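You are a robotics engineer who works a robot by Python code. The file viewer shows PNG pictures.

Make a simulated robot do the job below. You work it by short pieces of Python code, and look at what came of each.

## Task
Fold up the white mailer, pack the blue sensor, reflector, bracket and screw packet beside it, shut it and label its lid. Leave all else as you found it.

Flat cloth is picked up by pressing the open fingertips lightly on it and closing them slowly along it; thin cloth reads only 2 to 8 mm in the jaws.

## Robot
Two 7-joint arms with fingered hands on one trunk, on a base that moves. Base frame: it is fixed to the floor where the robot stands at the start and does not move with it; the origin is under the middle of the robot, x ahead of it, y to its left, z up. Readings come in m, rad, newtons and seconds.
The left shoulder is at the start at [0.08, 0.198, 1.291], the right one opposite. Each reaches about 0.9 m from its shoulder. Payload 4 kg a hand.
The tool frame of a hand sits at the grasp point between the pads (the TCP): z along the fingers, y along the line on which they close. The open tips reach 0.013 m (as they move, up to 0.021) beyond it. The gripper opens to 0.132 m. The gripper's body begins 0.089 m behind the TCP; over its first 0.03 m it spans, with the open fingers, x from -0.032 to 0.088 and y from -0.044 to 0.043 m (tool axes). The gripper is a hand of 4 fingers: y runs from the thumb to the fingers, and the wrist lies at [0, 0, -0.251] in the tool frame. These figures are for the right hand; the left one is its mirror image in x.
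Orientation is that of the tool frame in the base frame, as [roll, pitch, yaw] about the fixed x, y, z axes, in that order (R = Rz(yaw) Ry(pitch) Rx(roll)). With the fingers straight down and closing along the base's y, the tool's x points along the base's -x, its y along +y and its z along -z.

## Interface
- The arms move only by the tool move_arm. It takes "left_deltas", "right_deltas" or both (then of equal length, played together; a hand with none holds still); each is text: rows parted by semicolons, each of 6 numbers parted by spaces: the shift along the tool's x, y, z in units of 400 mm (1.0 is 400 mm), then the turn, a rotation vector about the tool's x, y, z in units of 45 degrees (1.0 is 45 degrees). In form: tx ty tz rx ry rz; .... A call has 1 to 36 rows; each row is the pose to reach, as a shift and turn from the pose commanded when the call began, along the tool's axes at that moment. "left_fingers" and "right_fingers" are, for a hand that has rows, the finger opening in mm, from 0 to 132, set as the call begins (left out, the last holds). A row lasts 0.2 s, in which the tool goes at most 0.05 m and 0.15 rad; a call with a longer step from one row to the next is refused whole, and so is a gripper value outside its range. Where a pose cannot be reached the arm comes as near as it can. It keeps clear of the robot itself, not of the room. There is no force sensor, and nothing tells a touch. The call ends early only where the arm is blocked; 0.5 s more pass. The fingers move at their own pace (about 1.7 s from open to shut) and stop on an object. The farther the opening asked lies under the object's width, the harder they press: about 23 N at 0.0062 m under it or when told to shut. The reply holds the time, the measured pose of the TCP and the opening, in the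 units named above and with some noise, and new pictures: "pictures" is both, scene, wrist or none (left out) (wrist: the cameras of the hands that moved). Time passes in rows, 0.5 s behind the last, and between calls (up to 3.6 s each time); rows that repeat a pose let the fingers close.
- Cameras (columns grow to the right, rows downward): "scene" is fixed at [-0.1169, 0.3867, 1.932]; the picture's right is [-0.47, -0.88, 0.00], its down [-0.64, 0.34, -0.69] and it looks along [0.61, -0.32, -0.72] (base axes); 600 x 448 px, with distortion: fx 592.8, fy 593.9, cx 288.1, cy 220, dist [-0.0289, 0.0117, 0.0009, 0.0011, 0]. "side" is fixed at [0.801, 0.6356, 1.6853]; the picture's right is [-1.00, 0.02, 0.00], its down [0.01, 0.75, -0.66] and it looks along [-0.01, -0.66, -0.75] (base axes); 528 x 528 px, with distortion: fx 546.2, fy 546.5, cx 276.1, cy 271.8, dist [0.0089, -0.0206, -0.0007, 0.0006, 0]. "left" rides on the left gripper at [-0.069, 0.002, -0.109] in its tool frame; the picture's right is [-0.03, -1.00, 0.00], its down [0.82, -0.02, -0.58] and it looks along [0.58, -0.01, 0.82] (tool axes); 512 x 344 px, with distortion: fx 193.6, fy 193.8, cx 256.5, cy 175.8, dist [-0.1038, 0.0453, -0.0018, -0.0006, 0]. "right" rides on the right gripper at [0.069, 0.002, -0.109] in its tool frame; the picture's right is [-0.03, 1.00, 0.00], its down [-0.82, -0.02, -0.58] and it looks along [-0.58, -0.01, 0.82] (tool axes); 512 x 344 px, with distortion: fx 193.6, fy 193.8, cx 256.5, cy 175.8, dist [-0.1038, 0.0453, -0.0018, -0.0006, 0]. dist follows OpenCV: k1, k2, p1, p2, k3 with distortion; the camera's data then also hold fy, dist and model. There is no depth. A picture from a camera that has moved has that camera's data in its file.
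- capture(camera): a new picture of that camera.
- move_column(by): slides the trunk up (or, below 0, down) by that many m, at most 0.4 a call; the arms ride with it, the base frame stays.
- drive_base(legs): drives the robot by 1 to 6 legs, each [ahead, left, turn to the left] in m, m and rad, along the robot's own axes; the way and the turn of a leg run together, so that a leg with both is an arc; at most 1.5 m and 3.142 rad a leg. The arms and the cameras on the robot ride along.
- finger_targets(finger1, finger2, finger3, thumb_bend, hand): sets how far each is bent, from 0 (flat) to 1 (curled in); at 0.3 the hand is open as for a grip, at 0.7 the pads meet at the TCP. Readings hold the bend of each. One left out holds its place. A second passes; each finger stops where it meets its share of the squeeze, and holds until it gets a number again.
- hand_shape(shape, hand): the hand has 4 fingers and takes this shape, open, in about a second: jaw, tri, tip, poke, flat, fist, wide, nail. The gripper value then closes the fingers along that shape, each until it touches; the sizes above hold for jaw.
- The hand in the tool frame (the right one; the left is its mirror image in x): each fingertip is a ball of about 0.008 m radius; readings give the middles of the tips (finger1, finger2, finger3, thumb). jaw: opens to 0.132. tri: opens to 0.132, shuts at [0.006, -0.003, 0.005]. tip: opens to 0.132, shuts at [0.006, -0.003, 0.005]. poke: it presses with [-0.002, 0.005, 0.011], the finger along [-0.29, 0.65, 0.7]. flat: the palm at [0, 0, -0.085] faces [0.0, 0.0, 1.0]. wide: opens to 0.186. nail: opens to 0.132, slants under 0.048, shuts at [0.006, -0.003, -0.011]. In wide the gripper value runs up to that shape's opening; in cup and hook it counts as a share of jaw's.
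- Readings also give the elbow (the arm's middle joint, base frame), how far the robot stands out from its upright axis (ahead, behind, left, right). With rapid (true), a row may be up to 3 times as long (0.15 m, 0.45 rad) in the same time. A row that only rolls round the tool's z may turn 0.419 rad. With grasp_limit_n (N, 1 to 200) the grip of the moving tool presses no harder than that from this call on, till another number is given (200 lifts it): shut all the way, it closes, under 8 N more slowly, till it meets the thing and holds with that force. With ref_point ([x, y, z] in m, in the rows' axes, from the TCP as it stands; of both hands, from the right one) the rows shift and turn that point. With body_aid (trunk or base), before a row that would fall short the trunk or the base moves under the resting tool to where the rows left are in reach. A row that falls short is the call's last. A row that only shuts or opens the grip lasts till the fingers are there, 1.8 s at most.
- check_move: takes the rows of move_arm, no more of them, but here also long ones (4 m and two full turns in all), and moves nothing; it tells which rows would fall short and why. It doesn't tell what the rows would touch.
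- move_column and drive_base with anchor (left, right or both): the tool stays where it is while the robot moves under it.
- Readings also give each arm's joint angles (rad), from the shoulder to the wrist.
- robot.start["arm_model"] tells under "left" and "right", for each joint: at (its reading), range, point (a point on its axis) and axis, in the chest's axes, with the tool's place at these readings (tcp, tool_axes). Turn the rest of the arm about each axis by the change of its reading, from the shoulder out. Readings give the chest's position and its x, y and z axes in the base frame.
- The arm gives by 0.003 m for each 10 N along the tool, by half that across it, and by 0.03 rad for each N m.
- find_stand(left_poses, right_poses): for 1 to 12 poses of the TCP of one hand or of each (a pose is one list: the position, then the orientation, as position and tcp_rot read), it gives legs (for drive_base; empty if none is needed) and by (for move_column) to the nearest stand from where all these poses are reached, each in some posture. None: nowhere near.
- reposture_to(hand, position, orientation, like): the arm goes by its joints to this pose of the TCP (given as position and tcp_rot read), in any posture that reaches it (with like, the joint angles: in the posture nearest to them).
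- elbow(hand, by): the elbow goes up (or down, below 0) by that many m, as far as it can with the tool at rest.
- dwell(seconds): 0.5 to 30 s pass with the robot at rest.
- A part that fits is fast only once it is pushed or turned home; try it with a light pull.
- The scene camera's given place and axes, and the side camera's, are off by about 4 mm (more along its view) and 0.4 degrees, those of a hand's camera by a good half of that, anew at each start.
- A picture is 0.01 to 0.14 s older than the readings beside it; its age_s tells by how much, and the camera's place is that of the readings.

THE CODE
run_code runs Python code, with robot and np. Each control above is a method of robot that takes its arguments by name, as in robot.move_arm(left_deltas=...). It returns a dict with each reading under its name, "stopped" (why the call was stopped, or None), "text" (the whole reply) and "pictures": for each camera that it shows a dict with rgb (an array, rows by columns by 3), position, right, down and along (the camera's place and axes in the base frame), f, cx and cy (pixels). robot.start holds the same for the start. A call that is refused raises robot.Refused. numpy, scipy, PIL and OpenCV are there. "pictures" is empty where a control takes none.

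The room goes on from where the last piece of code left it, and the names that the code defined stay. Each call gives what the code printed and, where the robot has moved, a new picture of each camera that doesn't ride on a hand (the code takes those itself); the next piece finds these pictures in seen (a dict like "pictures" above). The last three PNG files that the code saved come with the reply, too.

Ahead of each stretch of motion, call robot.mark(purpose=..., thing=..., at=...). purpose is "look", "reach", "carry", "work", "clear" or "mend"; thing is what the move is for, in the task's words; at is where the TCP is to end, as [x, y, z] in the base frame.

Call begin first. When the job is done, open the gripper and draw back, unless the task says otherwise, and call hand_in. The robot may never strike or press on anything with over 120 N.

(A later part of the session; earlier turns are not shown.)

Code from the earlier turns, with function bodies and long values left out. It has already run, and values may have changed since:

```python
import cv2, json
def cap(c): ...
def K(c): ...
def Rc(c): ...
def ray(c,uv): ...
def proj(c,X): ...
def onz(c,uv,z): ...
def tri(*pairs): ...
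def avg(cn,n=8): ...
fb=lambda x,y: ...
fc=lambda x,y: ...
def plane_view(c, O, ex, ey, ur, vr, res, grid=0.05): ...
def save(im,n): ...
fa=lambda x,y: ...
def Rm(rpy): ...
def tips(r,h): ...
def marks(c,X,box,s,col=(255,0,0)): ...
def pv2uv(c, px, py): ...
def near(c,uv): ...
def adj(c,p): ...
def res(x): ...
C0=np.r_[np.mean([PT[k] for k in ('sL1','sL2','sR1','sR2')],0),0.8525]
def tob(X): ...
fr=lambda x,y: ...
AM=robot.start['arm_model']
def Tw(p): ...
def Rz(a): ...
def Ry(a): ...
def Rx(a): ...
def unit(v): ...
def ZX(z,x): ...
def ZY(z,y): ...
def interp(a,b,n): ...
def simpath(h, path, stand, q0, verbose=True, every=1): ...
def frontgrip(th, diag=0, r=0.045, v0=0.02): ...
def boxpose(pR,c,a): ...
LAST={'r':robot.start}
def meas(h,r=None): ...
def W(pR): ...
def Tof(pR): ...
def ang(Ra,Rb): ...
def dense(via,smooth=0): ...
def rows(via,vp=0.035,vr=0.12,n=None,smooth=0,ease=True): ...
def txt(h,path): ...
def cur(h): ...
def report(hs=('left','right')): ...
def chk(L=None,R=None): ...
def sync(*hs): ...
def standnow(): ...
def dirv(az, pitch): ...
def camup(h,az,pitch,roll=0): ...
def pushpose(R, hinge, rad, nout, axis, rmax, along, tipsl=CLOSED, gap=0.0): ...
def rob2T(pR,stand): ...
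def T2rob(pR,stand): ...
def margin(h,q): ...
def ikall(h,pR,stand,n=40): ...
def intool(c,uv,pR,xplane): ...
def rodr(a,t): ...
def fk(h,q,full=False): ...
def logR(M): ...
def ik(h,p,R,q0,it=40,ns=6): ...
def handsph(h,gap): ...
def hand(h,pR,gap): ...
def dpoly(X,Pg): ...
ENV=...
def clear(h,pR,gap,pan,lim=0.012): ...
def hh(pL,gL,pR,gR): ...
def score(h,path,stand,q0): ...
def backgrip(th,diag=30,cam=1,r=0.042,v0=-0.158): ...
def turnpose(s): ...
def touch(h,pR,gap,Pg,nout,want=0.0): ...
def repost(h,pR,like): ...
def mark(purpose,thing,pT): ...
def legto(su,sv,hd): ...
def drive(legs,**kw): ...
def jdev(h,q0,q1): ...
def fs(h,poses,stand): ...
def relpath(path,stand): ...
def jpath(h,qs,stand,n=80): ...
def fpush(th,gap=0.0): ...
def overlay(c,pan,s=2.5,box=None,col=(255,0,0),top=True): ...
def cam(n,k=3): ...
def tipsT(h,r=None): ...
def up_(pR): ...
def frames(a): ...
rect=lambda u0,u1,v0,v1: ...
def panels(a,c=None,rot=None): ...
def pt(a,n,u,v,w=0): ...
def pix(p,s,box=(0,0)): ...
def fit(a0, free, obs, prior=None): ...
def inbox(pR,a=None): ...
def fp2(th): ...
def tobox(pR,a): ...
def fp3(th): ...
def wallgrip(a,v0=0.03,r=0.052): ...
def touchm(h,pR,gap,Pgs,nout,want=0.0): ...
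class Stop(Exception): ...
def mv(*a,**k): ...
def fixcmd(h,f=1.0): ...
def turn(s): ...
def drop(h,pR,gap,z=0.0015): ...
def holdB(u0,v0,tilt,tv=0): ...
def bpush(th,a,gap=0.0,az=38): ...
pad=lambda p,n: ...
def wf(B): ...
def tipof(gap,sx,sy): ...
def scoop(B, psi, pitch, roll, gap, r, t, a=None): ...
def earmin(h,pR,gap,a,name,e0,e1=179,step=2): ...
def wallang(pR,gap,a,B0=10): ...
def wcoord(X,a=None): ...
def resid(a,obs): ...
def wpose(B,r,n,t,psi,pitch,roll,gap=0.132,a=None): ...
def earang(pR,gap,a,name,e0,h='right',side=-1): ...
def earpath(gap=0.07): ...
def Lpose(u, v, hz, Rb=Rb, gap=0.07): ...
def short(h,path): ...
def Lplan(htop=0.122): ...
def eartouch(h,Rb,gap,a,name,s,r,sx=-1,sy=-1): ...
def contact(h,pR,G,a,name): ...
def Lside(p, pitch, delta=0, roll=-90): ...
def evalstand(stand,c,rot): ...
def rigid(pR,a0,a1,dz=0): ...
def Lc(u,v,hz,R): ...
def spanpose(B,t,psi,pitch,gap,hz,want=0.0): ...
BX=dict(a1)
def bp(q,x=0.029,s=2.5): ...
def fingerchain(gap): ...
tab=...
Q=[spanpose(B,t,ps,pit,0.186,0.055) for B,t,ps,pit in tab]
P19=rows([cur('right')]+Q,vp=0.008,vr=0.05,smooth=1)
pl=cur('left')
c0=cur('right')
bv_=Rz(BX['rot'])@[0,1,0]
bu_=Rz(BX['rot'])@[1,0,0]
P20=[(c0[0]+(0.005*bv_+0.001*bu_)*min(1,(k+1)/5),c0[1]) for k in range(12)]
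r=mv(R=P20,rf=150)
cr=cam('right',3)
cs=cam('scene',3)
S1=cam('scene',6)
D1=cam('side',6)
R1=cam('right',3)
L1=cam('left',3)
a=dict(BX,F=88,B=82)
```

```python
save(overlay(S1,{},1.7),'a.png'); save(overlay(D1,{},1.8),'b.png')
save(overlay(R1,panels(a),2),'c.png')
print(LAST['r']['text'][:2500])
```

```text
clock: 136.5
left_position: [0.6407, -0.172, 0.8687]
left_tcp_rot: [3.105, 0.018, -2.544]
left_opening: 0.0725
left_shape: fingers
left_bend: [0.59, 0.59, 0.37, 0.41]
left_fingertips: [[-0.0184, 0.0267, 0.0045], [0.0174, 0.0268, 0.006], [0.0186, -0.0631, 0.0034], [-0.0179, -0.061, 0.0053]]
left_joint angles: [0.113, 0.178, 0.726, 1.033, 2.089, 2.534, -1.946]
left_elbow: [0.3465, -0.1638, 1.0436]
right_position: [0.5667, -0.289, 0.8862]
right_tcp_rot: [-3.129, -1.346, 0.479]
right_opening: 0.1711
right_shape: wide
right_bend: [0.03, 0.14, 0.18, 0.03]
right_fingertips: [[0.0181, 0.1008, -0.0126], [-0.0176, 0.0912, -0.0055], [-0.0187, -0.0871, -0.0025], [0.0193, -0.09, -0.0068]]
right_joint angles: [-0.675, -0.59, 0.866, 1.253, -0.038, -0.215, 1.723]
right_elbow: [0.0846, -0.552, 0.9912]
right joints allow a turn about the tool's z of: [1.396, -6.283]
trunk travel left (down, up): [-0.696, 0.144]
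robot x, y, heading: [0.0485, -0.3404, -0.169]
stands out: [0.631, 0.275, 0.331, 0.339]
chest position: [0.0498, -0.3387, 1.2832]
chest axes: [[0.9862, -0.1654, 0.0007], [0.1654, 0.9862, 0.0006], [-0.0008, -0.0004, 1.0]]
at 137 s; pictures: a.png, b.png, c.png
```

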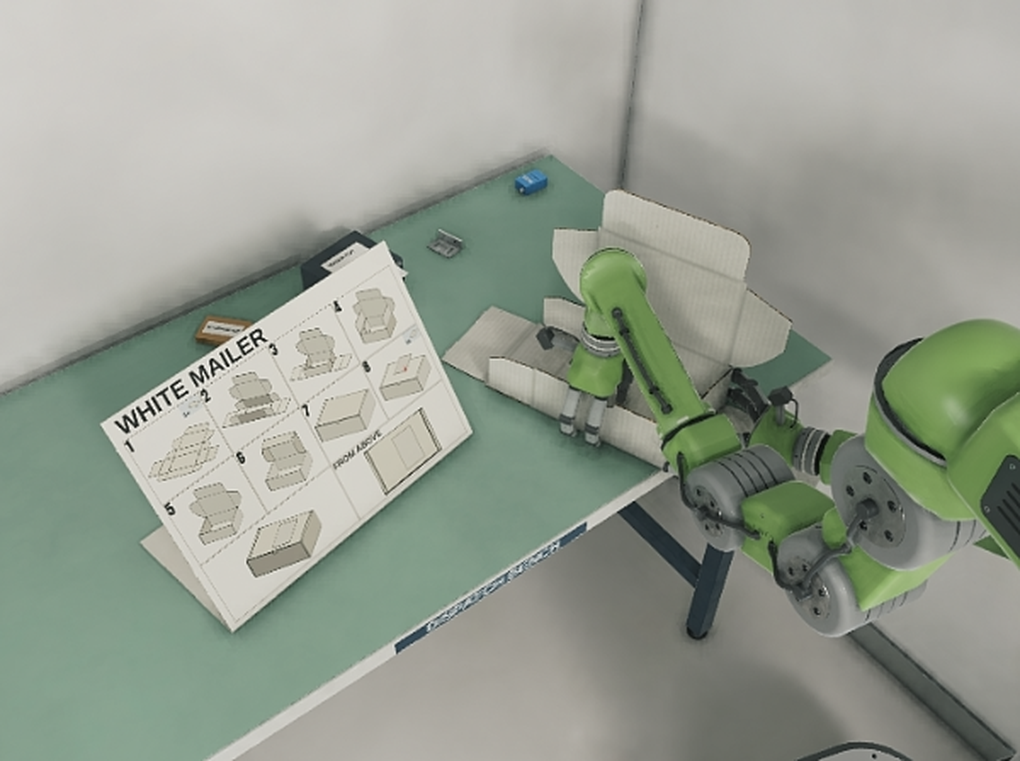

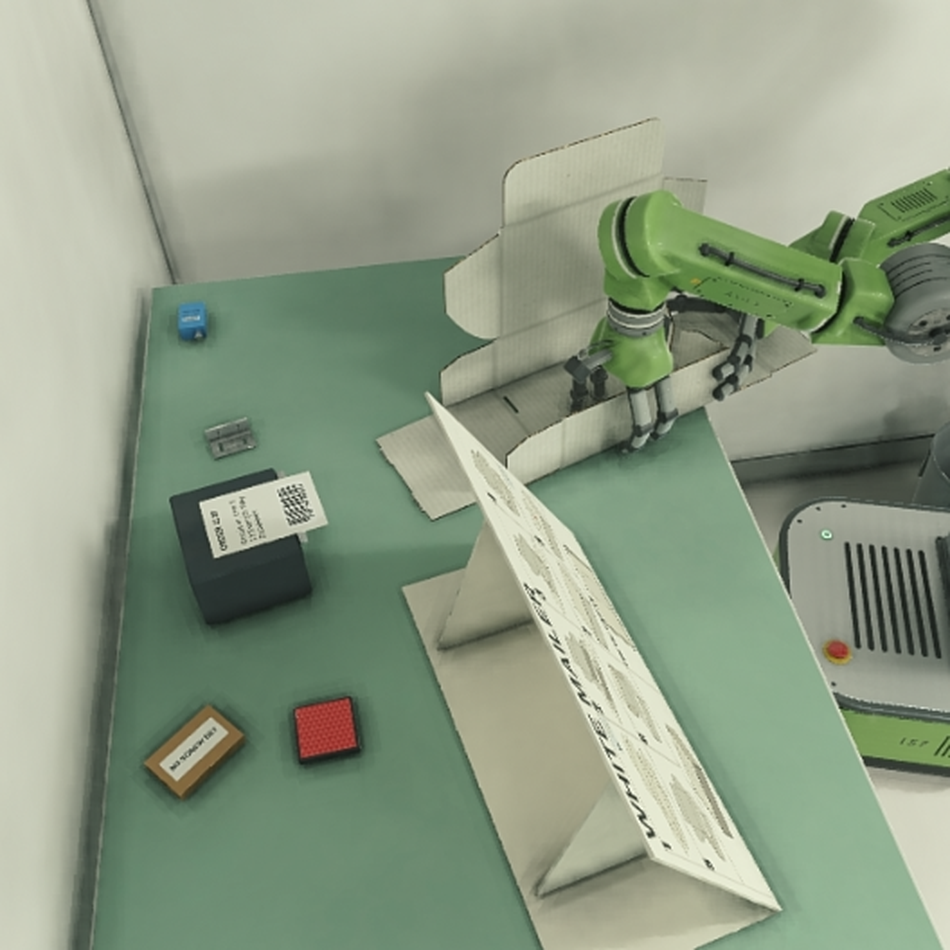

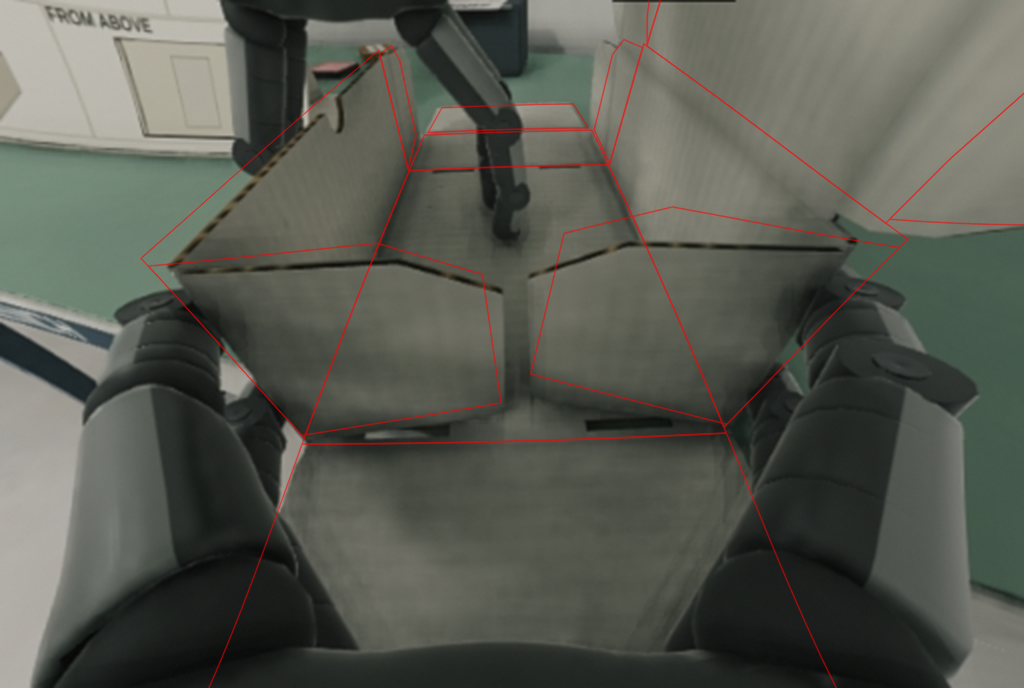

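```python
r=robot.capture(camera='right'); print(r['text'][:900])
a=dict(BX,F=91,B=90)
save(overlay(S1,panels(a),3,(240,100,520,340)),'a.png')
save(overlay(D1,panels(a),3,(190,50,470,300)),'b.png')
save(overlay(R1,panels(a),2),'c.png')
```

```text
taken
at 137 s; pictures: a.png, b.png, c.png
```

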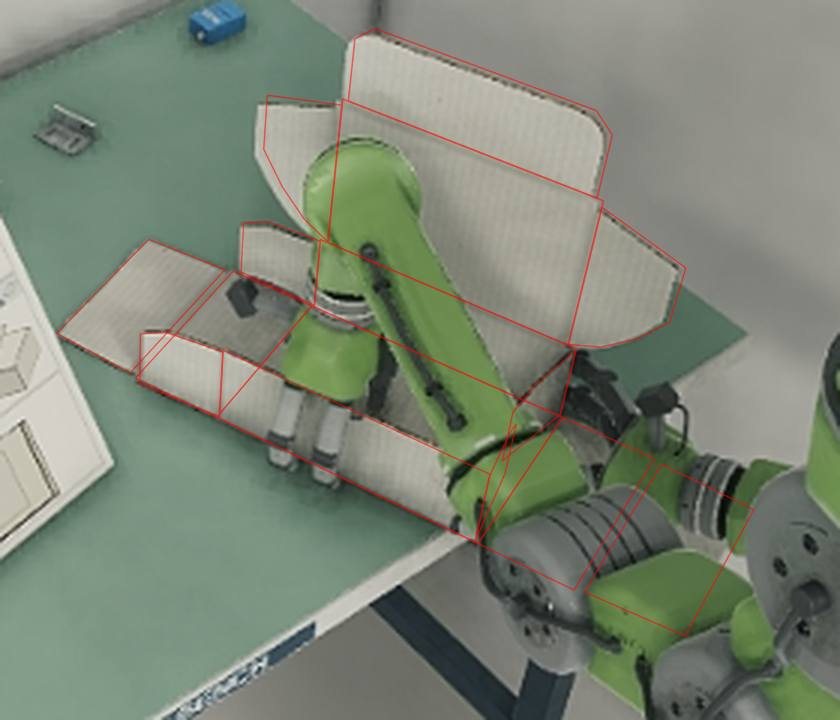

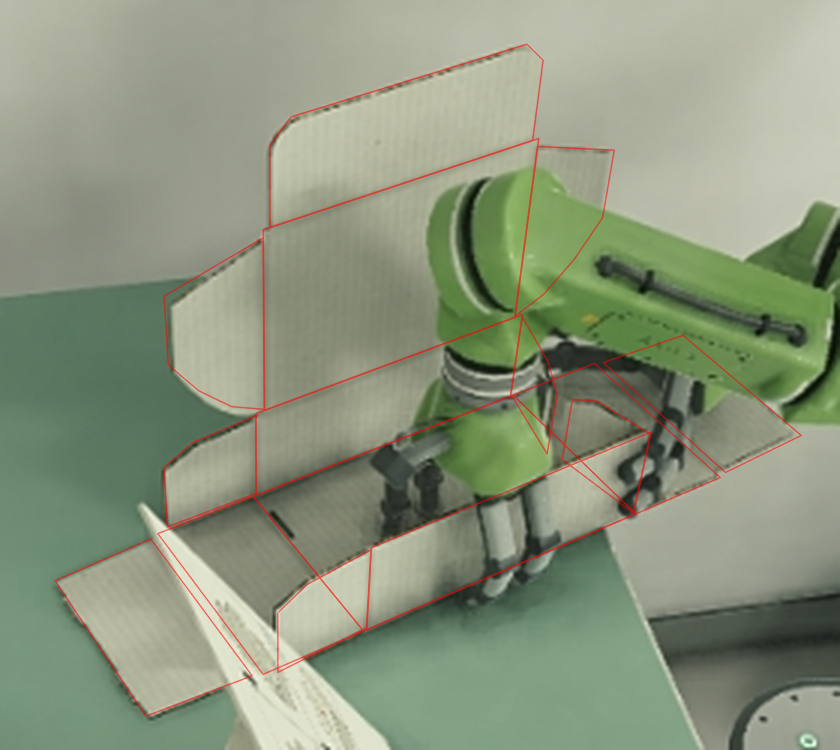

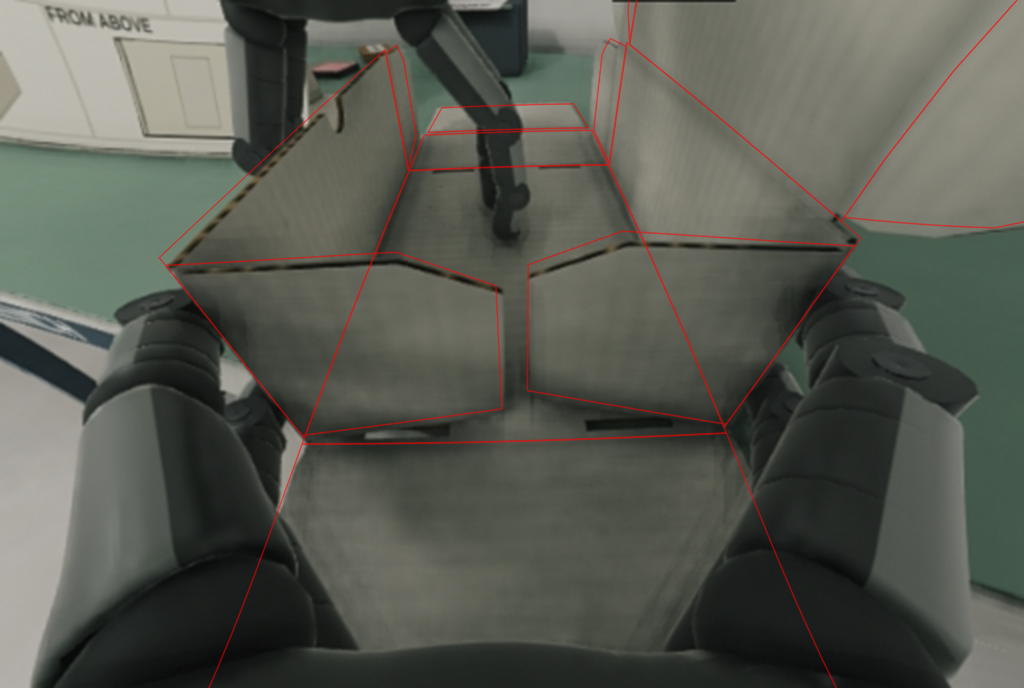

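```python
BX.update(F=91,B=90.5)
ST=standnow(); print(ST)
qL=np.array(LAST['r']['left_joint angles']); qR=np.array(LAST['r']['right_joint angles'])
print(np.round(AM['left']['range'],2).tolist())
print({k:np.round(v,3).tolist() for k,v in ENV.items()})
mR=Tof(meas('right')); print('R in box',tobox(mR,BX)[0],np.round(tobox(mR,BX)[1],3)); print('Rcmd in box',tobox(cur('right'),BX)[0],np.round(tobox(cur('right'),BX)[1],3))
def bdist(a):
    P=panels(a); best=(9,None)
    for n,Pg in P.items():
        X=np.vstack([p+(q-p)*np.linspace(0,1,8)[:,None] for p,q in zip(Pg,np.roll(Pg,-1,0))]); d=dpoly(X,ENV['board']).min()
        if d<best[0]: best=(round(d,3),n)
    return best
way=[dict(BX),dict(BX,cu=-0.02,cv=0.0,rot=-60),dict(BX,cu=-0.06,cv=-0.015,rot=-35),dict(BX,cu=-0.095,cv=-0.01,rot=-8)]
def boxpath(way,n=4):
    out=[]
    for a,b in zip(way[:-1],way[1:]):
        for s in np.arange(1,n+1)/n: out.append({k:a.get(k,0)+(b.get(k,0)-a.get(k,0))*s for k in set(a)|set(b)})
    return out
bp=boxpath(way)
print([bdist(a) for a in bp])
simpath('right',[rigid(mR,BX,a) for a in bp],ST,qR)
BF=way[-1]
for nm,pR in [('sal0',(np.array([0,0.2,0.05]),camup('left',-90,25))),('sal1',(np.array([0,0.07,0.04]),camup('left',-90,25))),('fork',(np.array([-0.03,0.27,0.0]),camup('left',-90,15,90))),('mid',(np.array([0,0.14,0.08]),camup('left',-90,15,90))),('end',(np.array([0,0.112,0.035]),camup('left',-90,88,90)))]:
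    P=inbox(pR,BF); print(nm,np.round(P[0],3),[np.round(q,2).tolist() for q in ikall('left',P,ST)],clear('left',P,0.1,{},0.08))
```

```text
(np.float64(-0.611348070754341), np.float64(0.09684548262154923), np.float64(-20.32669554291906), np.float64(1.2832))
[[-1.87, 1.87], [-1.15, 2.16], [-0.45, 1.66], [0.03, 2.57], [-2.86, 2.86], [-2.86, 2.86], [-3.0, 3.0]]
{'table': [[-0.122, -0.229, -0.002], [0.551, -0.255, -0.002], [0.6, 1.0, -0.002], [-0.074, 1.0, -0.002]], 'tfront': [[-0.122, -0.229, -0.002], [-0.074, 1.0, -0.002], [-0.074, 1.0, -0.04], [-0.122, -0.229, -0.04]], 'board': [[0.029, 0.696, 0.004], [0.094, 0.282, 0.004], [0.244, 0.305, 0.262], [0.177, 0.721, 0.263]], 'wall': [[-1.0, -0.412, -1.0], [0.62, -0.475, -1.0], [0.62, -0.475, 1.0], [-1.0, -0.412, 1.0]], 'bwall': [[0.57, -0.475, -1.0], [0.62, 1.0, -1.0], [0.62, 1.0, 1.0], [0.57, -0.475, 1.0]]}
R in box [ 0.0001 -0.095   0.0337] [[ 0.004  1.     0.004]
 [ 0.223 -0.005  0.975]
 [ 0.975 -0.003 -0.223]]
Rcmd in box [-0.0047 -0.0932  0.0346] [[ 0.     1.    -0.   ]
 [ 0.225  0.     0.974]
 [ 0.974 -0.    -0.225]]
[(np.float64(0.085), 'eFL'), (np.float64(0.095), 'eFL'), (np.float64(0.105), 'eFL'), (np.float64(0.113), 'iL'), (np.float64(0.084), 'iL'), (np.float64(0.053), 'iL'), (np.float64(0.037), 'iL'), (np.float64(0.051), 'iL'), (np.float64(0.057), 'iL'), (np.float64(0.055), 'iL'), (np.float64(0.056), 'iL'), (np.float64(0.083), 'iL')]
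0 [-0.097  0.026  0.034] e0.0000 [-0.55 -0.52  0.69  1.4   0.71 -0.32  1.  ] elb [-0.63 -0.12  0.13] wr [-0.33 -0.06  0.09]
1 [-0.099  0.001  0.034] e0.0000 [-0.42 -0.45  0.53  1.52  1.05 -0.5   0.75] elb [-0.63 -0.12  0.12] wr [-0.32 -0.1   0.09]
2 [-0.101 -0.023  0.034] e0.0000 [-0.29 -0.41  0.47  1.55  1.26 -0.69  0.62] elb [-0.63 -0.11  0.11] wr [-0.32 -0.13  0.09]
3 [-0.102 -0.048  0.034] e0.0000 [-0.17 -0.37  0.45  1.54  1.41 -0.87  0.56] elb [-0.62 -0.11  0.11] wr [-0.31 -0.17  0.09]
4 [-0.107 -0.06   0.034] e0.0000 [-0.07 -0.31  0.44  1.49  1.56 -1.11  0.54] elb [-0.6  -0.12  0.11] wr [-0.3  -0.2   0.09]
5 [-0.11  -0.072  0.034] e0.0000 [ 0.01 -0.23  0.44  1.41  1.67 -1.33  0.54] elb [-0.58 -0.13  0.11] wr [-0.29 -0.24  0.09]
6 [-0.113 -0.083  0.034] e0.0000 [ 0.07 -0.15  0.44  1.32  1.78 -1.54  0.56] elb [-0.55 -0.14  0.11] wr [-0.27 -0.27  0.09]
7 [-0.114 -0.093  0.034] e0.0000 [ 0.12 -0.05  0.43  1.21  1.87 -1.72  0.58] elb [-0.53 -0.15  0.12] wr [-0.26 -0.29  0.09]
8 [-0.114 -0.097  0.034] e0.0000 [ 0.13  0.07  0.41  1.08  1.95 -1.89  0.59] elb [-0.5  -0.17  0.13] wr [-0.23 -0.31  0.09]
9 [-0.112 -0.101  0.034] e0.0000 [ 0.13  0.2   0.37  0.94  2.02 -2.04  0.6 ] elb [-0.47 -0.19  0.14] wr [-0.2  -0.33  0.09]
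10 [-0.11  -0.103  0.034] e0.0000 [ 0.12  0.35  0.32  0.78  2.08 -2.18  0.6 ] elb [-0.44 -0.2   0.16] wr [-0.17 -0.34  0.09]
11 [-0.108 -0.104  0.034] e0.0000 [ 0.11  0.53  0.22  0.6   2.12 -2.31  0.56] elb [-0.4  -0.22  0.19] wr [-0.14 -0.35  0.09]
sal0 [-0.067  0.188  0.05 ] [[0.7, -0.02, 1.0, 0.56, 2.19, -2.66, 0.87]] ['table/tip 26', 'tfront/tip 31']
sal1 [-0.085  0.059  0.04 ] [[0.43, -0.06, 0.62, 1.15, 1.99, -2.29, 0.88], [0.43, -0.24, 1.12, 0.67, -2.79, 2.18, 2.27]] ['table/tip 16', 'tfront/tip 32']
fork [-0.087  0.262  0.   ] [[0.89, 0.32, 0.71, 0.13, 2.24, -2.79, -0.97]] ['table/palm -14', 'tfront/palm -8', 'board/wrist 79']
mid [-0.076  0.129  0.08 ] [[0.61, 0.02, 0.65, 0.99, 2.4, -2.61, -0.51]] ['table/tip 17', 'tfront/tip 22']
end [-0.079  0.101  0.035] [[-0.0, -0.25, 1.25, 0.94, 1.03, -2.51, -0.34], [-0.0, -0.24, 1.24, 0.95, 2.17, 2.52, 0.8]] ['table/tip 22', 'tfront/tip 27']
at 137 s; pictures: none, as the robot has not moved
```

```python
def q6of(h,P,q0,stand=None):
    q,w=simpath(h,[P]*3,stand or ST,q0,verbose=False); return np.round(q,2),round(w,4)
qs0=np.array([0.7,-0.02,1.0,0.56,2.19,-2.6,0.87]); qf0=np.array([0.7,0.1,0.7,0.6,2.24,-2.4,-0.9]); qr0=np.array([0.11,0.53,0.22,0.6,2.12,-2.31,0.56])
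for cu,cv,rot in [(-0.105,-0.01,-8),(-0.095,-0.01,-3),(-0.09,0.0,0),(-0.10,-0.03,-5),(-0.09,-0.03,0),(-0.10,0.02,-3)]:
    B_=dict(BX,cu=cu,cv=cv,rot=rot); e=pt(B_,'iL',-0.072,0.26)
    PR=rigid(mR,BX,B_); wr=PR[0]-0.251*PR[1][:,2]
    print((cu,cv,rot),'overhang %.3f'%(-0.117+0.039*e[1]-e[0]),'R',q6of('right',PR,qr0),'wr',np.round(wr,3))
    print('   sal',q6of('left',inbox((np.array([0,0.16,0.037]),camup('left',-90,30)),B_),qs0),'fork',q6of('left',inbox((np.array([-0.075,0.26,-0.06]),camup('left',-55,15,90)),B_),qf0),'mid',q6of('left',inbox((np.array([-0.04,0.15,0.08]),camup('left',-60,15,90)),B_),qf0))
```

```text
(-0.105, -0.01, -8) overhang 0.033 R (array([ 0.12,  0.47,  0.27,  0.65,  2.14, -2.33,  0.61]), np.float64(0.0)) wr [-0.153 -0.346  0.09 ]
   sal (array([ 0.61, -0.16,  1.02,  0.77,  2.03, -2.52,  0.84]), np.float64(0.0)) fork (array([ 1.15, -0.37,  0.67,  0.98,  2.03, -2.25, -1.13]), np.float64(0.0)) mid (array([ 0.78, -0.65,  0.87,  1.48,  1.98, -2.01, -0.79]), np.float64(0.0))
(-0.095, -0.01, -3) overhang 0.046 R (array([ 0.09,  0.85, -0.04,  0.41,  2.08, -2.33,  0.42]), np.float64(0.0)) wr [-0.114 -0.349  0.09 ]
   sal (array([ 0.63, -0.24,  1.  ,  0.9 ,  1.99, -2.44,  0.85]), np.float64(0.0)) fork (array([ 1.19, -0.48,  0.68,  1.08,  2.  , -2.19, -1.15]), np.float64(0.0)) mid (array([ 0.77, -0.71,  0.82,  1.59,  1.91, -1.89, -0.83]), np.float64(0.0))
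(-0.09, 0.0, 0) overhang 0.055 R (array([ 0.06,  0.84, -0.13,  0.6 ,  2.14, -2.41,  0.54]), np.float64(0.0178)) wr [-0.091 -0.34   0.09 ]
   sal (array([ 0.67, -0.29,  1.01,  0.95,  1.98, -2.42,  0.86]), np.float64(0.0)) fork (array([ 1.25, -0.52,  0.69,  1.12,  2.  , -2.19, -1.16]), np.float64(0.0)) mid (array([ 0.8 , -0.73,  0.8 ,  1.64,  1.89, -1.86, -0.83]), np.float64(0.0))
(-0.1, -0.03, -5) overhang 0.041 R (array([ 0.14,  0.74,  0.05,  0.47,  2.12, -2.38,  0.5 ]), np.float64(0.0)) wr [-0.131 -0.368  0.09 ]
   sal (array([ 0.58, -0.22,  0.98,  0.91,  1.97, -2.41,  0.85]), np.float64(0.0)) fork (array([ 1.13, -0.48,  0.68,  1.1 ,  1.99, -2.14, -1.17]), np.float64(0.0)) mid (array([ 0.7 , -0.7 ,  0.82,  1.58,  1.88, -1.84, -0.84]), np.float64(0.0))
(-0.09, -0.03, 0) overhang 0.054 R (array([ 0.11,  1.12, -0.28,  0.26,  2.  , -2.35,  0.27]), np.float64(0.0285)) wr [-0.091 -0.37   0.09 ]
   sal (array([ 0.59, -0.3 ,  0.97,  1.02,  1.92, -2.33,  0.85]), np.float64(0.0)) fork (array([ 1.17, -0.59,  0.67,  1.2 ,  1.96, -2.07, -1.2 ]), np.float64(0.0)) mid (array([ 0.69, -0.75,  0.76,  1.69,  1.8 , -1.71, -0.87]), np.float64(0.0))
(-0.1, 0.02, -3) overhang 0.052 R (array([ 0.04,  0.63,  0.14,  0.55,  2.11, -2.32,  0.52]), np.float64(0.0)) wr [-0.119 -0.319  0.09 ]
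   sal (array([ 0.7 , -0.25,  1.08,  0.8 ,  2.04, -2.54,  0.86]), np.float64(0.0)) fork (array([ 1.27, -0.42,  0.7 ,  1.  ,  2.05, -2.31, -1.11]), np.float64(0.0)) mid (array([ 0.88, -0.69,  0.86,  1.54,  2.  , -2.04, -0.78]), np.float64(0.0))
at 137 s; pictures: none, as the robot has not moved
```

```python
BF=dict(BX,cu=-0.10,cv=-0.01,rot=-6)
way=[dict(BX),dict(BX,cu=-0.025,cv=0.0,rot=-60),dict(BX,cu=-0.07,cv=-0.02,rot=-35),BF]
print([bdist(a) for a in boxpath(way)])
pL0=cur('left'); mL=Tof(meas('left'))
up1=(mL[0]+[0,0,0.095],pL0[1])
q1_,_=simpath('left',interp(mL,up1,4),ST,qL,every=4)
PRE=inbox((np.array([0,0.235,0.075]),camup('left',-90,32)),BF)
qe,_=simpath('left',[PRE]*3,ST,qs0,every=4)
qs=[q1_,np.array([0.35,-0.25,0.85,1.35,2.1,1.7,-1.45]),np.array([0.5,-0.5,0.85,1.55,2.1,0.0,-0.55]),np.array([0.62,-0.4,0.95,1.2,2.1,-1.6,0.35]),qe]
JP=jpath('left',qs,ST,41)
for i,P in enumerate(JP[::2]):
    z=P[1][:,2]; print(i,np.round(P[0],3),'az %.0f pitch %.0f'%(np.degrees(np.arctan2(z[1],z[0])),-np.degrees(np.arcsin(z[2]))),clear('left',P,0.13,panels(BX),0.05),'|',clear('left',P,0.13,panels(BF),0.05))
path=rows([mL,up1]+JP[1:],n=36,ease=False)
print(robot.check_move(left_deltas=txt('left',[W(x) for x in path]))['text'][:900])
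```

```text
[(np.float64(0.085), 'eFL'), (np.float64(0.094), 'eFL'), (np.float64(0.104), 'eFL'), (np.float64(0.111), 'iL'), (np.float64(0.082), 'iL'), (np.float64(0.053), 'iL'), (np.float64(0.044), 'iL'), (np.float64(0.061), 'iL'), (np.float64(0.064), 'iL'), (np.float64(0.06), 'iL'), (np.float64(0.065), 'iL'), (np.float64(0.096), 'iL')]
0 [0.    0.152 0.04 ] e0.0000 [ 0.11  0.14  0.89  0.91  2.04  2.58 -1.98] elb [-0.29  0.21  0.21] wr [0.   0.14 0.29]
3 [0.    0.152 0.111] e0.0000 [ 0.1   0.12  1.33  0.51  1.98  2.63 -2.03] elb [-0.28  0.21  0.28] wr [0.   0.13 0.36]
0 [-0.075  0.224  0.075] e0.0000 [ 0.76 -0.13  1.32  0.41  2.12 -2.71  0.89] elb [-0.33  0.31  0.24] wr [-0.05  0.44  0.21]
2 [-0.075  0.224  0.075] e0.0000 [ 0.76 -0.13  1.35  0.38  2.1  -2.69  0.87] elb [-0.33  0.31  0.24] wr [-0.05  0.44  0.21]
0 [0.    0.152 0.111] az 99 pitch 86 [] | ['B/tip 25', 'lid/fing 5', 'tuck/palm 10', 'eBL/tip 30', 'dL/palm -14']
1 [0.012 0.197 0.079] az 66 pitch 81 ['F/tip 28', 'eFL/tip 41'] | ['B/fing 38', 'lid/fing 40', 'tuck/wrist 34', 'eBL/dist 28', 'dL/palm -16']
2 [0.017 0.243 0.052] az 57 pitch 75 ['base/tip 25', 'F/fing -11', 'eFL/tip 3', 'oL/tip 36', 'table/tip 29'] | ['eBL/fing 27', 'dL/palm 9', 'oL/tip 46', 'iL/tip 49', 'table/tip 29']
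3 [0.019 0.29  0.034] az 52 pitch 68 ['base/tip 37', 'F/fing 29', 'eFL/fing 38', 'oL/tip 43', 'table/tip 9', 'board/tip 42'] | ['eBL/fing 46', 'dL/wrist 32', 'iL/tip 43', 'table/tip 9', 'board/tip 42']
4 [0.021 0.335 0.031] az 49 pitch 59 ['table/tip 4', 'board/tip 14'] | ['iL/fing 46', 'table/tip 4', 'board/tip 14']
5 [0.027 0.377 0.044] az 47 pitch 48 ['table/tip 17', 'board/tip 12'] | ['table/tip 17', 'board/tip 12']
6 [0.039 0.41  0.079] az 43 pitch 34 ['board/tip 20'] | ['board/tip 20']
7 [0.054 0.425 0.131] az 39 pitch 19 ['board/tip 32'] | ['board/tip 32']
8 [0.067 0.418 0.19 ] az 32 pitch 5 [] | []
9 [0.075 0.386 0.246] az 22 pitch -9 [] | []
10 [0.074 0.335 0.284] az 8 pitch -19 [] | []
11 [0.066 0.277 0.3  ] az -8 pitch -24 [] | []
12 [0.052 0.221 0.293] az -25 pitch -24 [] | ['dL/fing 44']
13 [0.033 0.175 0.269] az -40 pitch -20 [] | ['lid/tip 22', 'tuck/tip 20', 'dL/dist 11']
14 [0.013 0.144 0.233] az -52 pitch -13 [] | ['lid/tip 9', 'tuck/tip 22', 'dL/tip 9']
15 [-0.005  0.128  0.195] az -62 pitch -5 [] | ['lid/tip 37', 'dL/tip 38']
16 [-0.021  0.129  0.158] az -70 pitch 3 ['F/fing 35'] | ['dL/fing 20']
17 [-0.034  0.141  0.128] az -77 pitch 11 ['F/tip 7', 'eFR/tip 32'] | ['dL/fing 17']
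18 [-0.046  0.162  0.104] az -83 pitch 18 ['F/tip 8', 'eFR/tip 37'] | ['eFL/dist 37', 'eBL/tip 36', 'dL/tip 15']
19 [-0.06   0.191  0.087] az -90 pitch 25 ['F/tip 16'] | ['eFL/tip 23', 'eBL/tip 22', 'dL/tip 28']
20 [-0.075  0.224  0.075] az -96 pitch 32 ['F/tip 33'] | ['eFL/tip 34', 'eBL/tip 33', 'iL/tip 48']
every row is in reach
left fingertips at the last pose, as now bent (base frame): [[0.581, -0.126, 0.94], [0.58, -0.107, 0.909], [0.49, -0.113, 0.91], [0.494, -0.133, 0.94]]
at 137 s; pictures: scene, side
```

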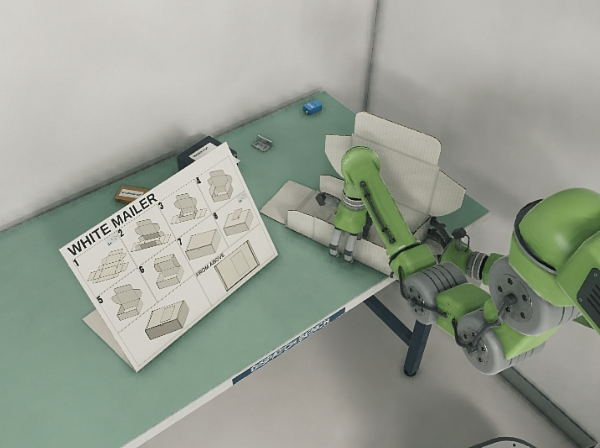

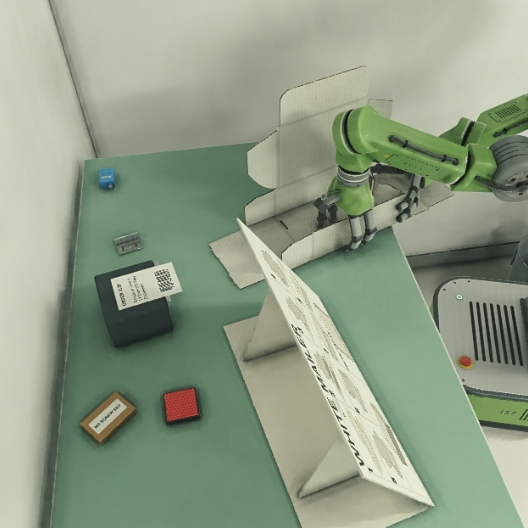

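```python
def qwrist(h,w,q0,q567,stand):
    q=np.array(q0,float); q[4:]=q567; lim=np.array(AM[h]['range'])
    Rb=Rz(stand[2]); ob=np.array([stand[0],stand[1],stand[3]-C0[2]]); wl=Rb.T@(np.array(w)-ob)
    for i in range(80):
        pc,Rc_,pts,axs=fk(h,q,True); wp=pts[5]; J=np.cross(axs[:4],wp-pts[:4]).T
        Ji=J.T@np.linalg.inv(J@J.T+1e-5*np.eye(3)); g=0.01*(1/(q-lim[:,0]+0.1)**2-1/(lim[:,1]-q+0.1)**2)[:4]
        dq=Ji@(wl-wp)+(np.clip((np.eye(4)-Ji@J)@g,-0.05,0.05) if i<60 else 0); q[:4]=np.clip(q[:4]+dq*min(1,0.2/np.abs(dq).max().clip(1e-9)),lim[:4,0]+0.03,lim[:4,1]-0.03)
    return q
PRE=inbox((np.array([0,0.235,0.07]),camup('left',-90,30)),BF); qe,_=simpath('left',[PRE]*3,ST,qs0,verbose=False)
qs=[q1_,qwrist('left',(-0.10,0.24,0.385),q1_,(2.05,1.55,-1.4),ST),qwrist('left',(-0.17,0.38,0.30),q1_,(2.1,0.0,-0.55),ST),qwrist('left',(-0.14,0.47,0.20),q1_,(2.1,-1.55,0.3),ST),qe]
print(np.round(qs,2))
JP=jpath('left',qs,ST,41)
for i,P in enumerate(JP[::2]):
    z=P[1][:,2]; print(i,np.round(P[0],3),'az %.0f pitch %.0f'%(np.degrees(np.arctan2(z[1],z[0])),-np.degrees(np.arcsin(z[2]))),clear('left',P,0.13,panels(BX),0.06),'|',clear('left',P,0.13,panels(BF),0.06))
path=rows([mL,up1]+JP[1:],n=36,ease=False)
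print(robot.check_move(left_deltas=txt('left',[W(x) for x in path]))['text'][:900])
print(len(rows([mL,up1]+JP[1:],vp=0.045,vr=0.14)))
```

```text
[[ 0.1   0.12  1.33  0.51  1.98  2.63 -2.03]
 [ 0.31 -0.03  0.85  1.61  2.05  1.55 -1.4 ]
 [ 0.75 -0.31  0.82  1.73  2.1   0.   -0.55]
 [ 0.93 -0.19  0.76  1.3   2.1  -1.55  0.3 ]
 [ 0.77 -0.11  1.31  0.36  2.12 -2.69  0.85]]
0 [0.    0.152 0.111] az 99 pitch 86 ['lid/dist 60'] | ['B/tip 25', 'lid/fing 5', 'tuck/palm 10', 'eBL/tip 30', 'dL/palm -14']
1 [0.046 0.189 0.133] az 35 pitch 75 [] | ['lid/palm 42', 'tuck/wrist 37', 'dL/palm 14']
2 [0.081 0.23  0.167] az 29 pitch 60 [] | ['dL/palm 46']
3 [0.102 0.275 0.21 ] az 29 pitch 46 [] | []
4 [0.107 0.325 0.259] az 31 pitch 32 [] | []
5 [0.098 0.375 0.309] az 34 pitch 18 [] | []
6 [0.077 0.422 0.358] az 38 pitch 4 [] | []
7 [0.051 0.457 0.401] az 40 pitch -9 [] | []
8 [0.029 0.474 0.434] az 39 pitch -22 [] | []
9 [0.015 0.473 0.453] az 34 pitch -32 [] | []
10 [0.013 0.456 0.454] az 23 pitch -38 [] | []
11 [0.02  0.428 0.436] az 7 pitch -39 [] | []
12 [0.031 0.395 0.401] az -8 pitch -35 [] | []
13 [0.041 0.36  0.351] az -22 pitch -28 [] | []
14 [0.045 0.328 0.294] az -33 pitch -18 [] | []
15 [0.041 0.3   0.237] az -43 pitch -9 [] | []
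16 [0.029 0.275 0.186] az -53 pitch 1 [] | []
17 [0.01  0.255 0.145] az -63 pitch 9 [] | []
18 [-0.014  0.239  0.112] az -73 pitch 17 [] | []
19 [-0.043  0.228  0.088] az -84 pitch 24 ['F/tip 48', 'table/tip 57', 'tfront/tip 57'] | ['eFL/tip 53', 'iL/tip 53', 'table/tip 57', 'tfront/tip 57']
20 [-0.075  0.224  0.07 ] az -96 pitch 30 ['F/tip 33', 'table/tip 46'] | ['eFL/tip 32', 'eBL/tip 31', 'oL/tip 58', 'iL/tip 43', 'table/tip 46']
every row is in reach
left fingertips at the last pose, as now bent (base frame): [[0.581, -0.125, 0.936], [0.58, -0.108, 0.904], [0.49, -0.114, 0.905], [0.494, -0.132, 0.935]]
38
at 137 s; pictures: scene, side
```

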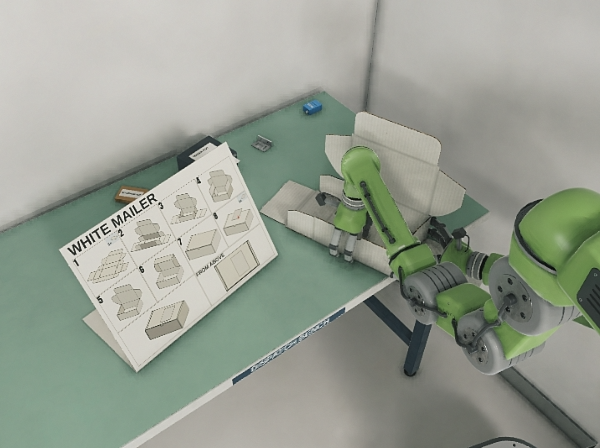

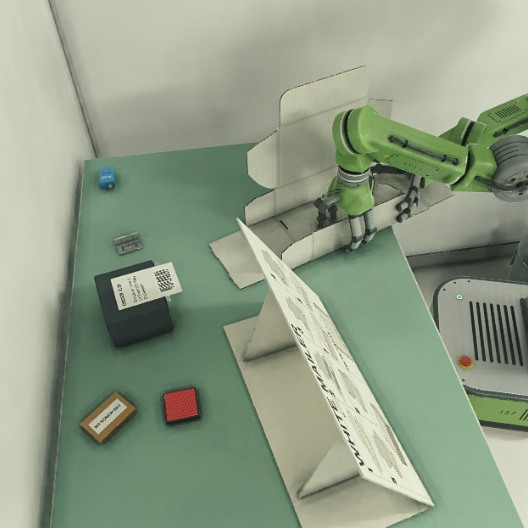

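```python
mark('clear','white mailer',up1[0])
RB=(np.array([0.0,-0.095,0.034]),tobox(cur('right'),BX)[1])
pl=rows([cur('left'),(mL[0]+[0,0,0.02],pL0[1]),up1],vp=0.035,n=5)
r=mv(L=pl,R=interp(cur('right'),inbox(RB),2))
print(r['right_opening'],r['right_bend'],np.round([tobox((t,np.eye(3)),BX)[0] for t in tipsT('right')],4))
S1=cam('scene',4); D1=cam('side',4); R1=cam('right',3)
save(overlay(S1,panels(BX),3,(240,100,520,340)),'a.png')
save(overlay(D1,panels(BX),3,(190,50,470,300)),'b.png')
save(overlay(R1,panels(BX),2),'c.png')
```

```text
TEXT ["left joints allow a turn about the tool's z of: [1.222, -5.236]", "right joints allow a turn about the tool's z of: [1.396, -4.538]"]
rows 5 clock 139.4
left T [0.0026 0.153  0.111 ] err mm [ 2.4  1.5 -0.2] deg [-0.1 -0.1  0. ] open 0.0724 q [0.103, 0.138, 1.187, 0.696, 1.829, 2.8, -2.183]
right T [-0.0919  0.0504  0.0357] err mm [2.3 0.1 1.7] deg [ 0.  -0.1  0.2] open 0.1599 q [-0.667, -0.555, 0.803, 1.288, 0.035, -0.216, 1.644]
0.1599 [0.19, 0.21, 0.23, 0.05] [[ 0.0873 -0.0906  0.0536]
 [ 0.0839 -0.0978  0.0183]
 [-0.0815 -0.098   0.0177]
 [-0.0802 -0.0908  0.0546]]
at 139 s; pictures: scene, side, a.png, b.png, c.png
```

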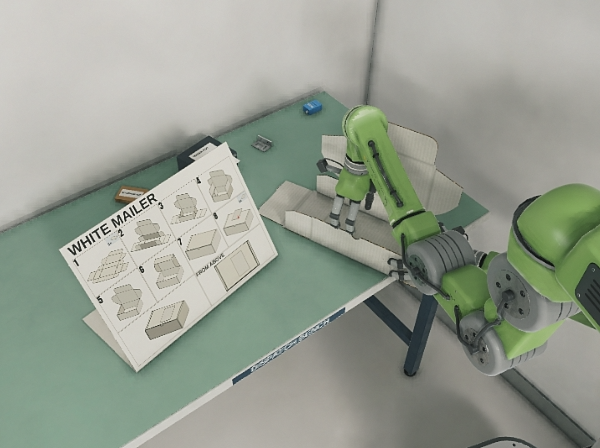

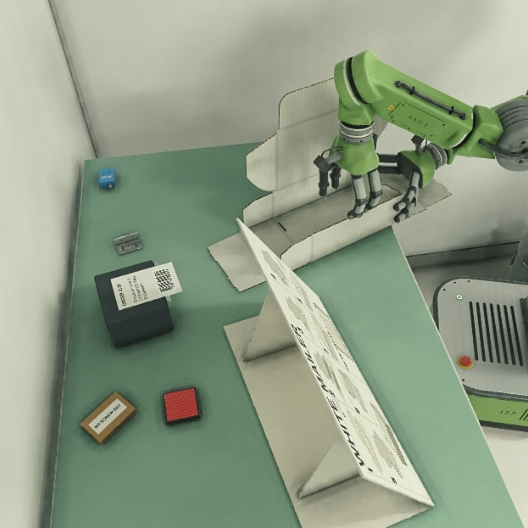

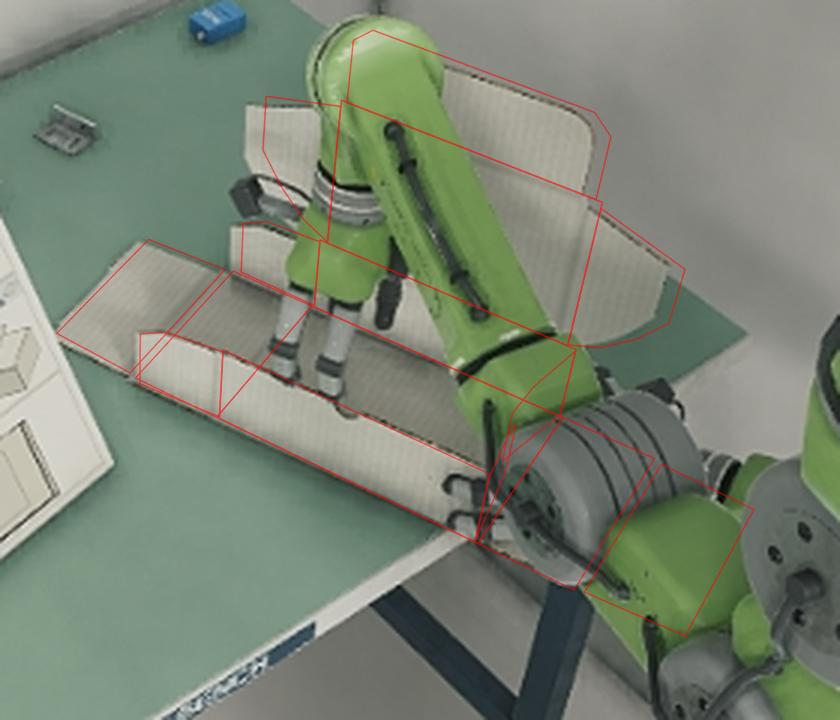

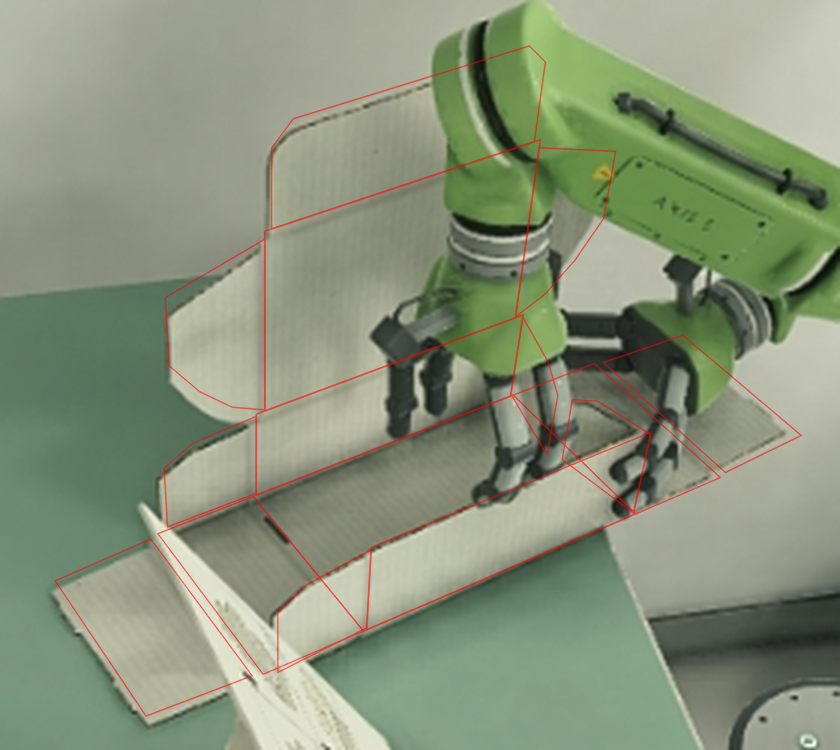

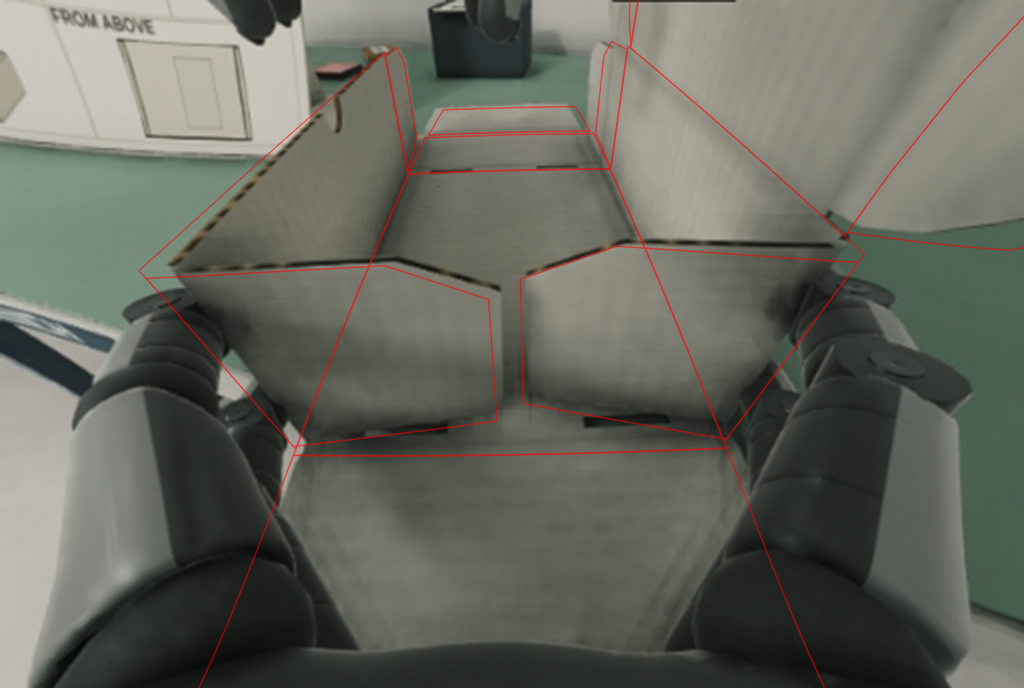

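```python
b1=(190,50);b0=(240,100)
obs=[(D1,pix((52,593),3,b1),'iL',(0.071,0.282)),(D1,pix((149,724),3,b1),'iL',(-0.071,0.282)),
     (S1,pix((145,240),3,b0),'iL',(0.071,0.282)),(S1,pix((53,332),3,b0),'iL',(-0.071,0.282)),
     (D1,pix((785,434),3,b1),'iR',(-0.071,-0.282)),
     (R1,pix((405,432),2),'base',(-0.0405,-0.112)),(R1,pix((627,421),2),'base',(0.0405,-0.112)),
     (R1,pix((452,171),2),'base',(-0.0405,0.112)),(R1,pix((557,167),2),'base',(0.0405,0.112)),
     (D1,pix((277,528),3,b1),'base',(0.0405,0.112)),
     (D1,pix((400,97),3,b1),'tuck',(0.377,0.08),(0.377,-0.08)),(S1,pix((500,87),3,b0),'tuck',(0.377,0.08),(0.377,-0.08)),
     (D1,pix((400,183),3,b1),'lid',(0.304,0.08),(0.304,-0.08)),(R1,pix((846,238),2),'B',(0.156,-0.115)),(R1,pix((173,266),2),'F',(-0.156,-0.115)),
     (D1,pix((500,499),3,b1),'F',(-0.156,0.1),(-0.156,-0.1)),(S1,pix((300,387),3,b0),'F',(-0.156,0.1),(-0.156,-0.1))]
a=fit(BX,['cu','cv','rot','F','B'],obs); print(resid(a,obs))
BX.update({k:a[k] for k in ['cu','cv','rot','F','B']})
RB=tobox(Tof(meas('right')),BX); print(np.round(RB[0],4),np.round(RB[1],3))
```

```text
{'cu': (0.0013, 0.0006), 'cv': (0.0804, 0.0006), 'rot': (-70.7969, 0.1999), 'F': (90.9435, 1.0724), 'B': (92.0849, 0.417)} rms 0.86 max 2.55
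[('iL', (0.071, 0.282), np.float64(2.9)), ('iL', (-0.071, 0.282), np.float64(2.3)), ('iL', (0.071, 0.282), np.float64(6.2)), ('iL', (-0.071, 0.282), np.float64(4.8)), ('iR', (-0.071, -0.282), np.float64(4.8)), ('base', (-0.0405, -0.112), np.float64(0.6)), ('base', (0.0405, -0.112), np.float64(0.7)), ('base', (-0.0405, 0.112), np.float64(1.2)), ('base', (0.0405, 0.112), np.float64(1.7)), ('base', (0.0405, 0.112), np.float64(1.1)), ('tuck', (0.377, 0.08), np.float64(2.0)), ('tuck', (0.377, 0.08), np.float64(2.0)), ('lid', (0.304, 0.08), np.float64(5.3)), ('B', (0.156, -0.115), np.float64(0.6)), ('F', (-0.156, -0.115), np.float64(1.9)), ('F', (-0.156, 0.1), np.float64(3.4)), ('F', (-0.156, 0.1), np.float64(0.5))]
[-0.0023 -0.0978  0.0357] [[ 0.005  1.     0.021]
 [ 0.223 -0.021  0.975]
 [ 0.975 -0.    -0.223]]
at 139 s; pictures: none, as the robot has not moved
```

```python
BF=dict(BX,cu=-0.10,cv=-0.01,rot=-6)
way=[dict(BX),dict(BX,cu=-0.028,cv=-0.002,rot=-60),dict(BX,cu=-0.072,cv=-0.022,rot=-36),BF]
cR=cur('right'); RBc=tobox(cR,BX)
viaR=[cR]+[rigid(cR,BX,a,dz) for a,dz in zip(way[1:],(0.003,0.003,0.0))]
pR=[cR]*5+rows(viaR,n=25,smooth=8); pR+=[pR[-1]]*6
qL=np.array(LAST['r']['left_joint angles'])
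pLs=rows([cur('left')]+JP[1:],n=36,smooth=4)
def boxof(pR_,RB_,a):
    Rr=pR_[1]@RB_[1].T; rot=np.degrees(np.arctan2(Rr[1,0],Rr[0,0])); c=pR_[0]-Rz(rot)@RB_[0]; return dict(a,cu=c[0],cv=c[1],rot=rot,dz=c[2])
for i in range(0,36,2):
    a=boxof(pR[i],RBc,BX); print(i,np.round(pLs[i][0],2),round(a['rot']),bdist(a)[0],clear('left',pLs[i],0.13,panels(a),0.05),clear('right',pR[i],0.16,{},0.04))
print(max(ang(a[1],b[1]) for a,b in zip(pLs[:-1],pLs[1:])),max(np.linalg.norm(a[0]-b[0]) for a,b in zip(pLs[:-1],pLs[1:])))
print(robot.check_move(left_deltas=txt('left',[W(x) for x in pLs]),right_deltas=txt('right',[W(x) for x in pR]))['text'][:600])
```

```text
0 [0.01 0.16 0.12] -71 0.071 [] ['table/tip 11', 'tfront/fing 18']
2 [0.06 0.2  0.14] -71 0.071 [] ['table/tip 11', 'tfront/fing 18']
4 [0.09 0.25 0.18] -71 0.071 [] ['table/tip 11', 'tfront/fing 18']
6 [0.11 0.3  0.23] -68 0.081 [] ['table/tip 12', 'tfront/fing 18']
8 [0.1  0.35 0.28] -65 0.094 [] ['table/tip 13', 'tfront/fing 19']
10 [0.09 0.4  0.34] -61 0.106 [] ['table/tip 14', 'tfront/fing 20']
12 [0.06 0.45 0.39] -55 0.088 [] ['table/tip 14', 'tfront/fing 21']
14 [0.03 0.47 0.43] -49 0.059 [] ['table/tip 14', 'tfront/fing 22']
16 [0.01 0.47 0.45] -43 0.044 [] ['table/tip 14', 'tfront/fing 23']
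18 [0.02 0.44 0.44] -37 0.057 [] ['table/tip 14', 'tfront/fing 24']
20 [0.03 0.4  0.4 ] -30 0.064 [] ['table/tip 14', 'tfront/fing 25']
22 [0.04 0.36 0.35] -24 0.061 [] ['table/tip 13', 'tfront/fing 27']
24 [0.04 0.32 0.29] -18 0.055 [] ['table/tip 12', 'tfront/palm 28']
26 [0.04 0.29 0.23] -12 0.068 [] ['table/tip 12', 'tfront/palm 27']
28 [0.02 0.27 0.17] -7 0.091 [] ['table/tip 11', 'tfront/palm 26']
30 [-0.    0.25  0.13] -6 0.096 [] ['table/tip 11', 'tfront/palm 26']
32 [-0.04  0.23  0.09] -6 0.096 [] ['table/tip 11', 'tfront/palm 26']
34 [-0.07  0.22  0.07] -6 0.096 ['eFL/tip 34', 'eBL/tip 37', 'iL/tip 44'] ['table/tip 11', 'tfront/palm 26']
0.13729157520337149 0.03866624772170188
every row is in reach
left fingertips at the last pose, as now bent (base frame): [[0.581, -0.125, 0.936], [0.58, -0.108, 0.904], [0.488, -0.114, 0.905], [0.494, -0.132, 0.935]]
right fingertips at the last pose, as now bent (base frame): [[0.664, -0.443, 0.905], [0.662, -0.451, 0.87], [0.496, -0.46, 0.87], [0.497, -0.452, 0.906]]
at 139 s; pictures: scene, side
```

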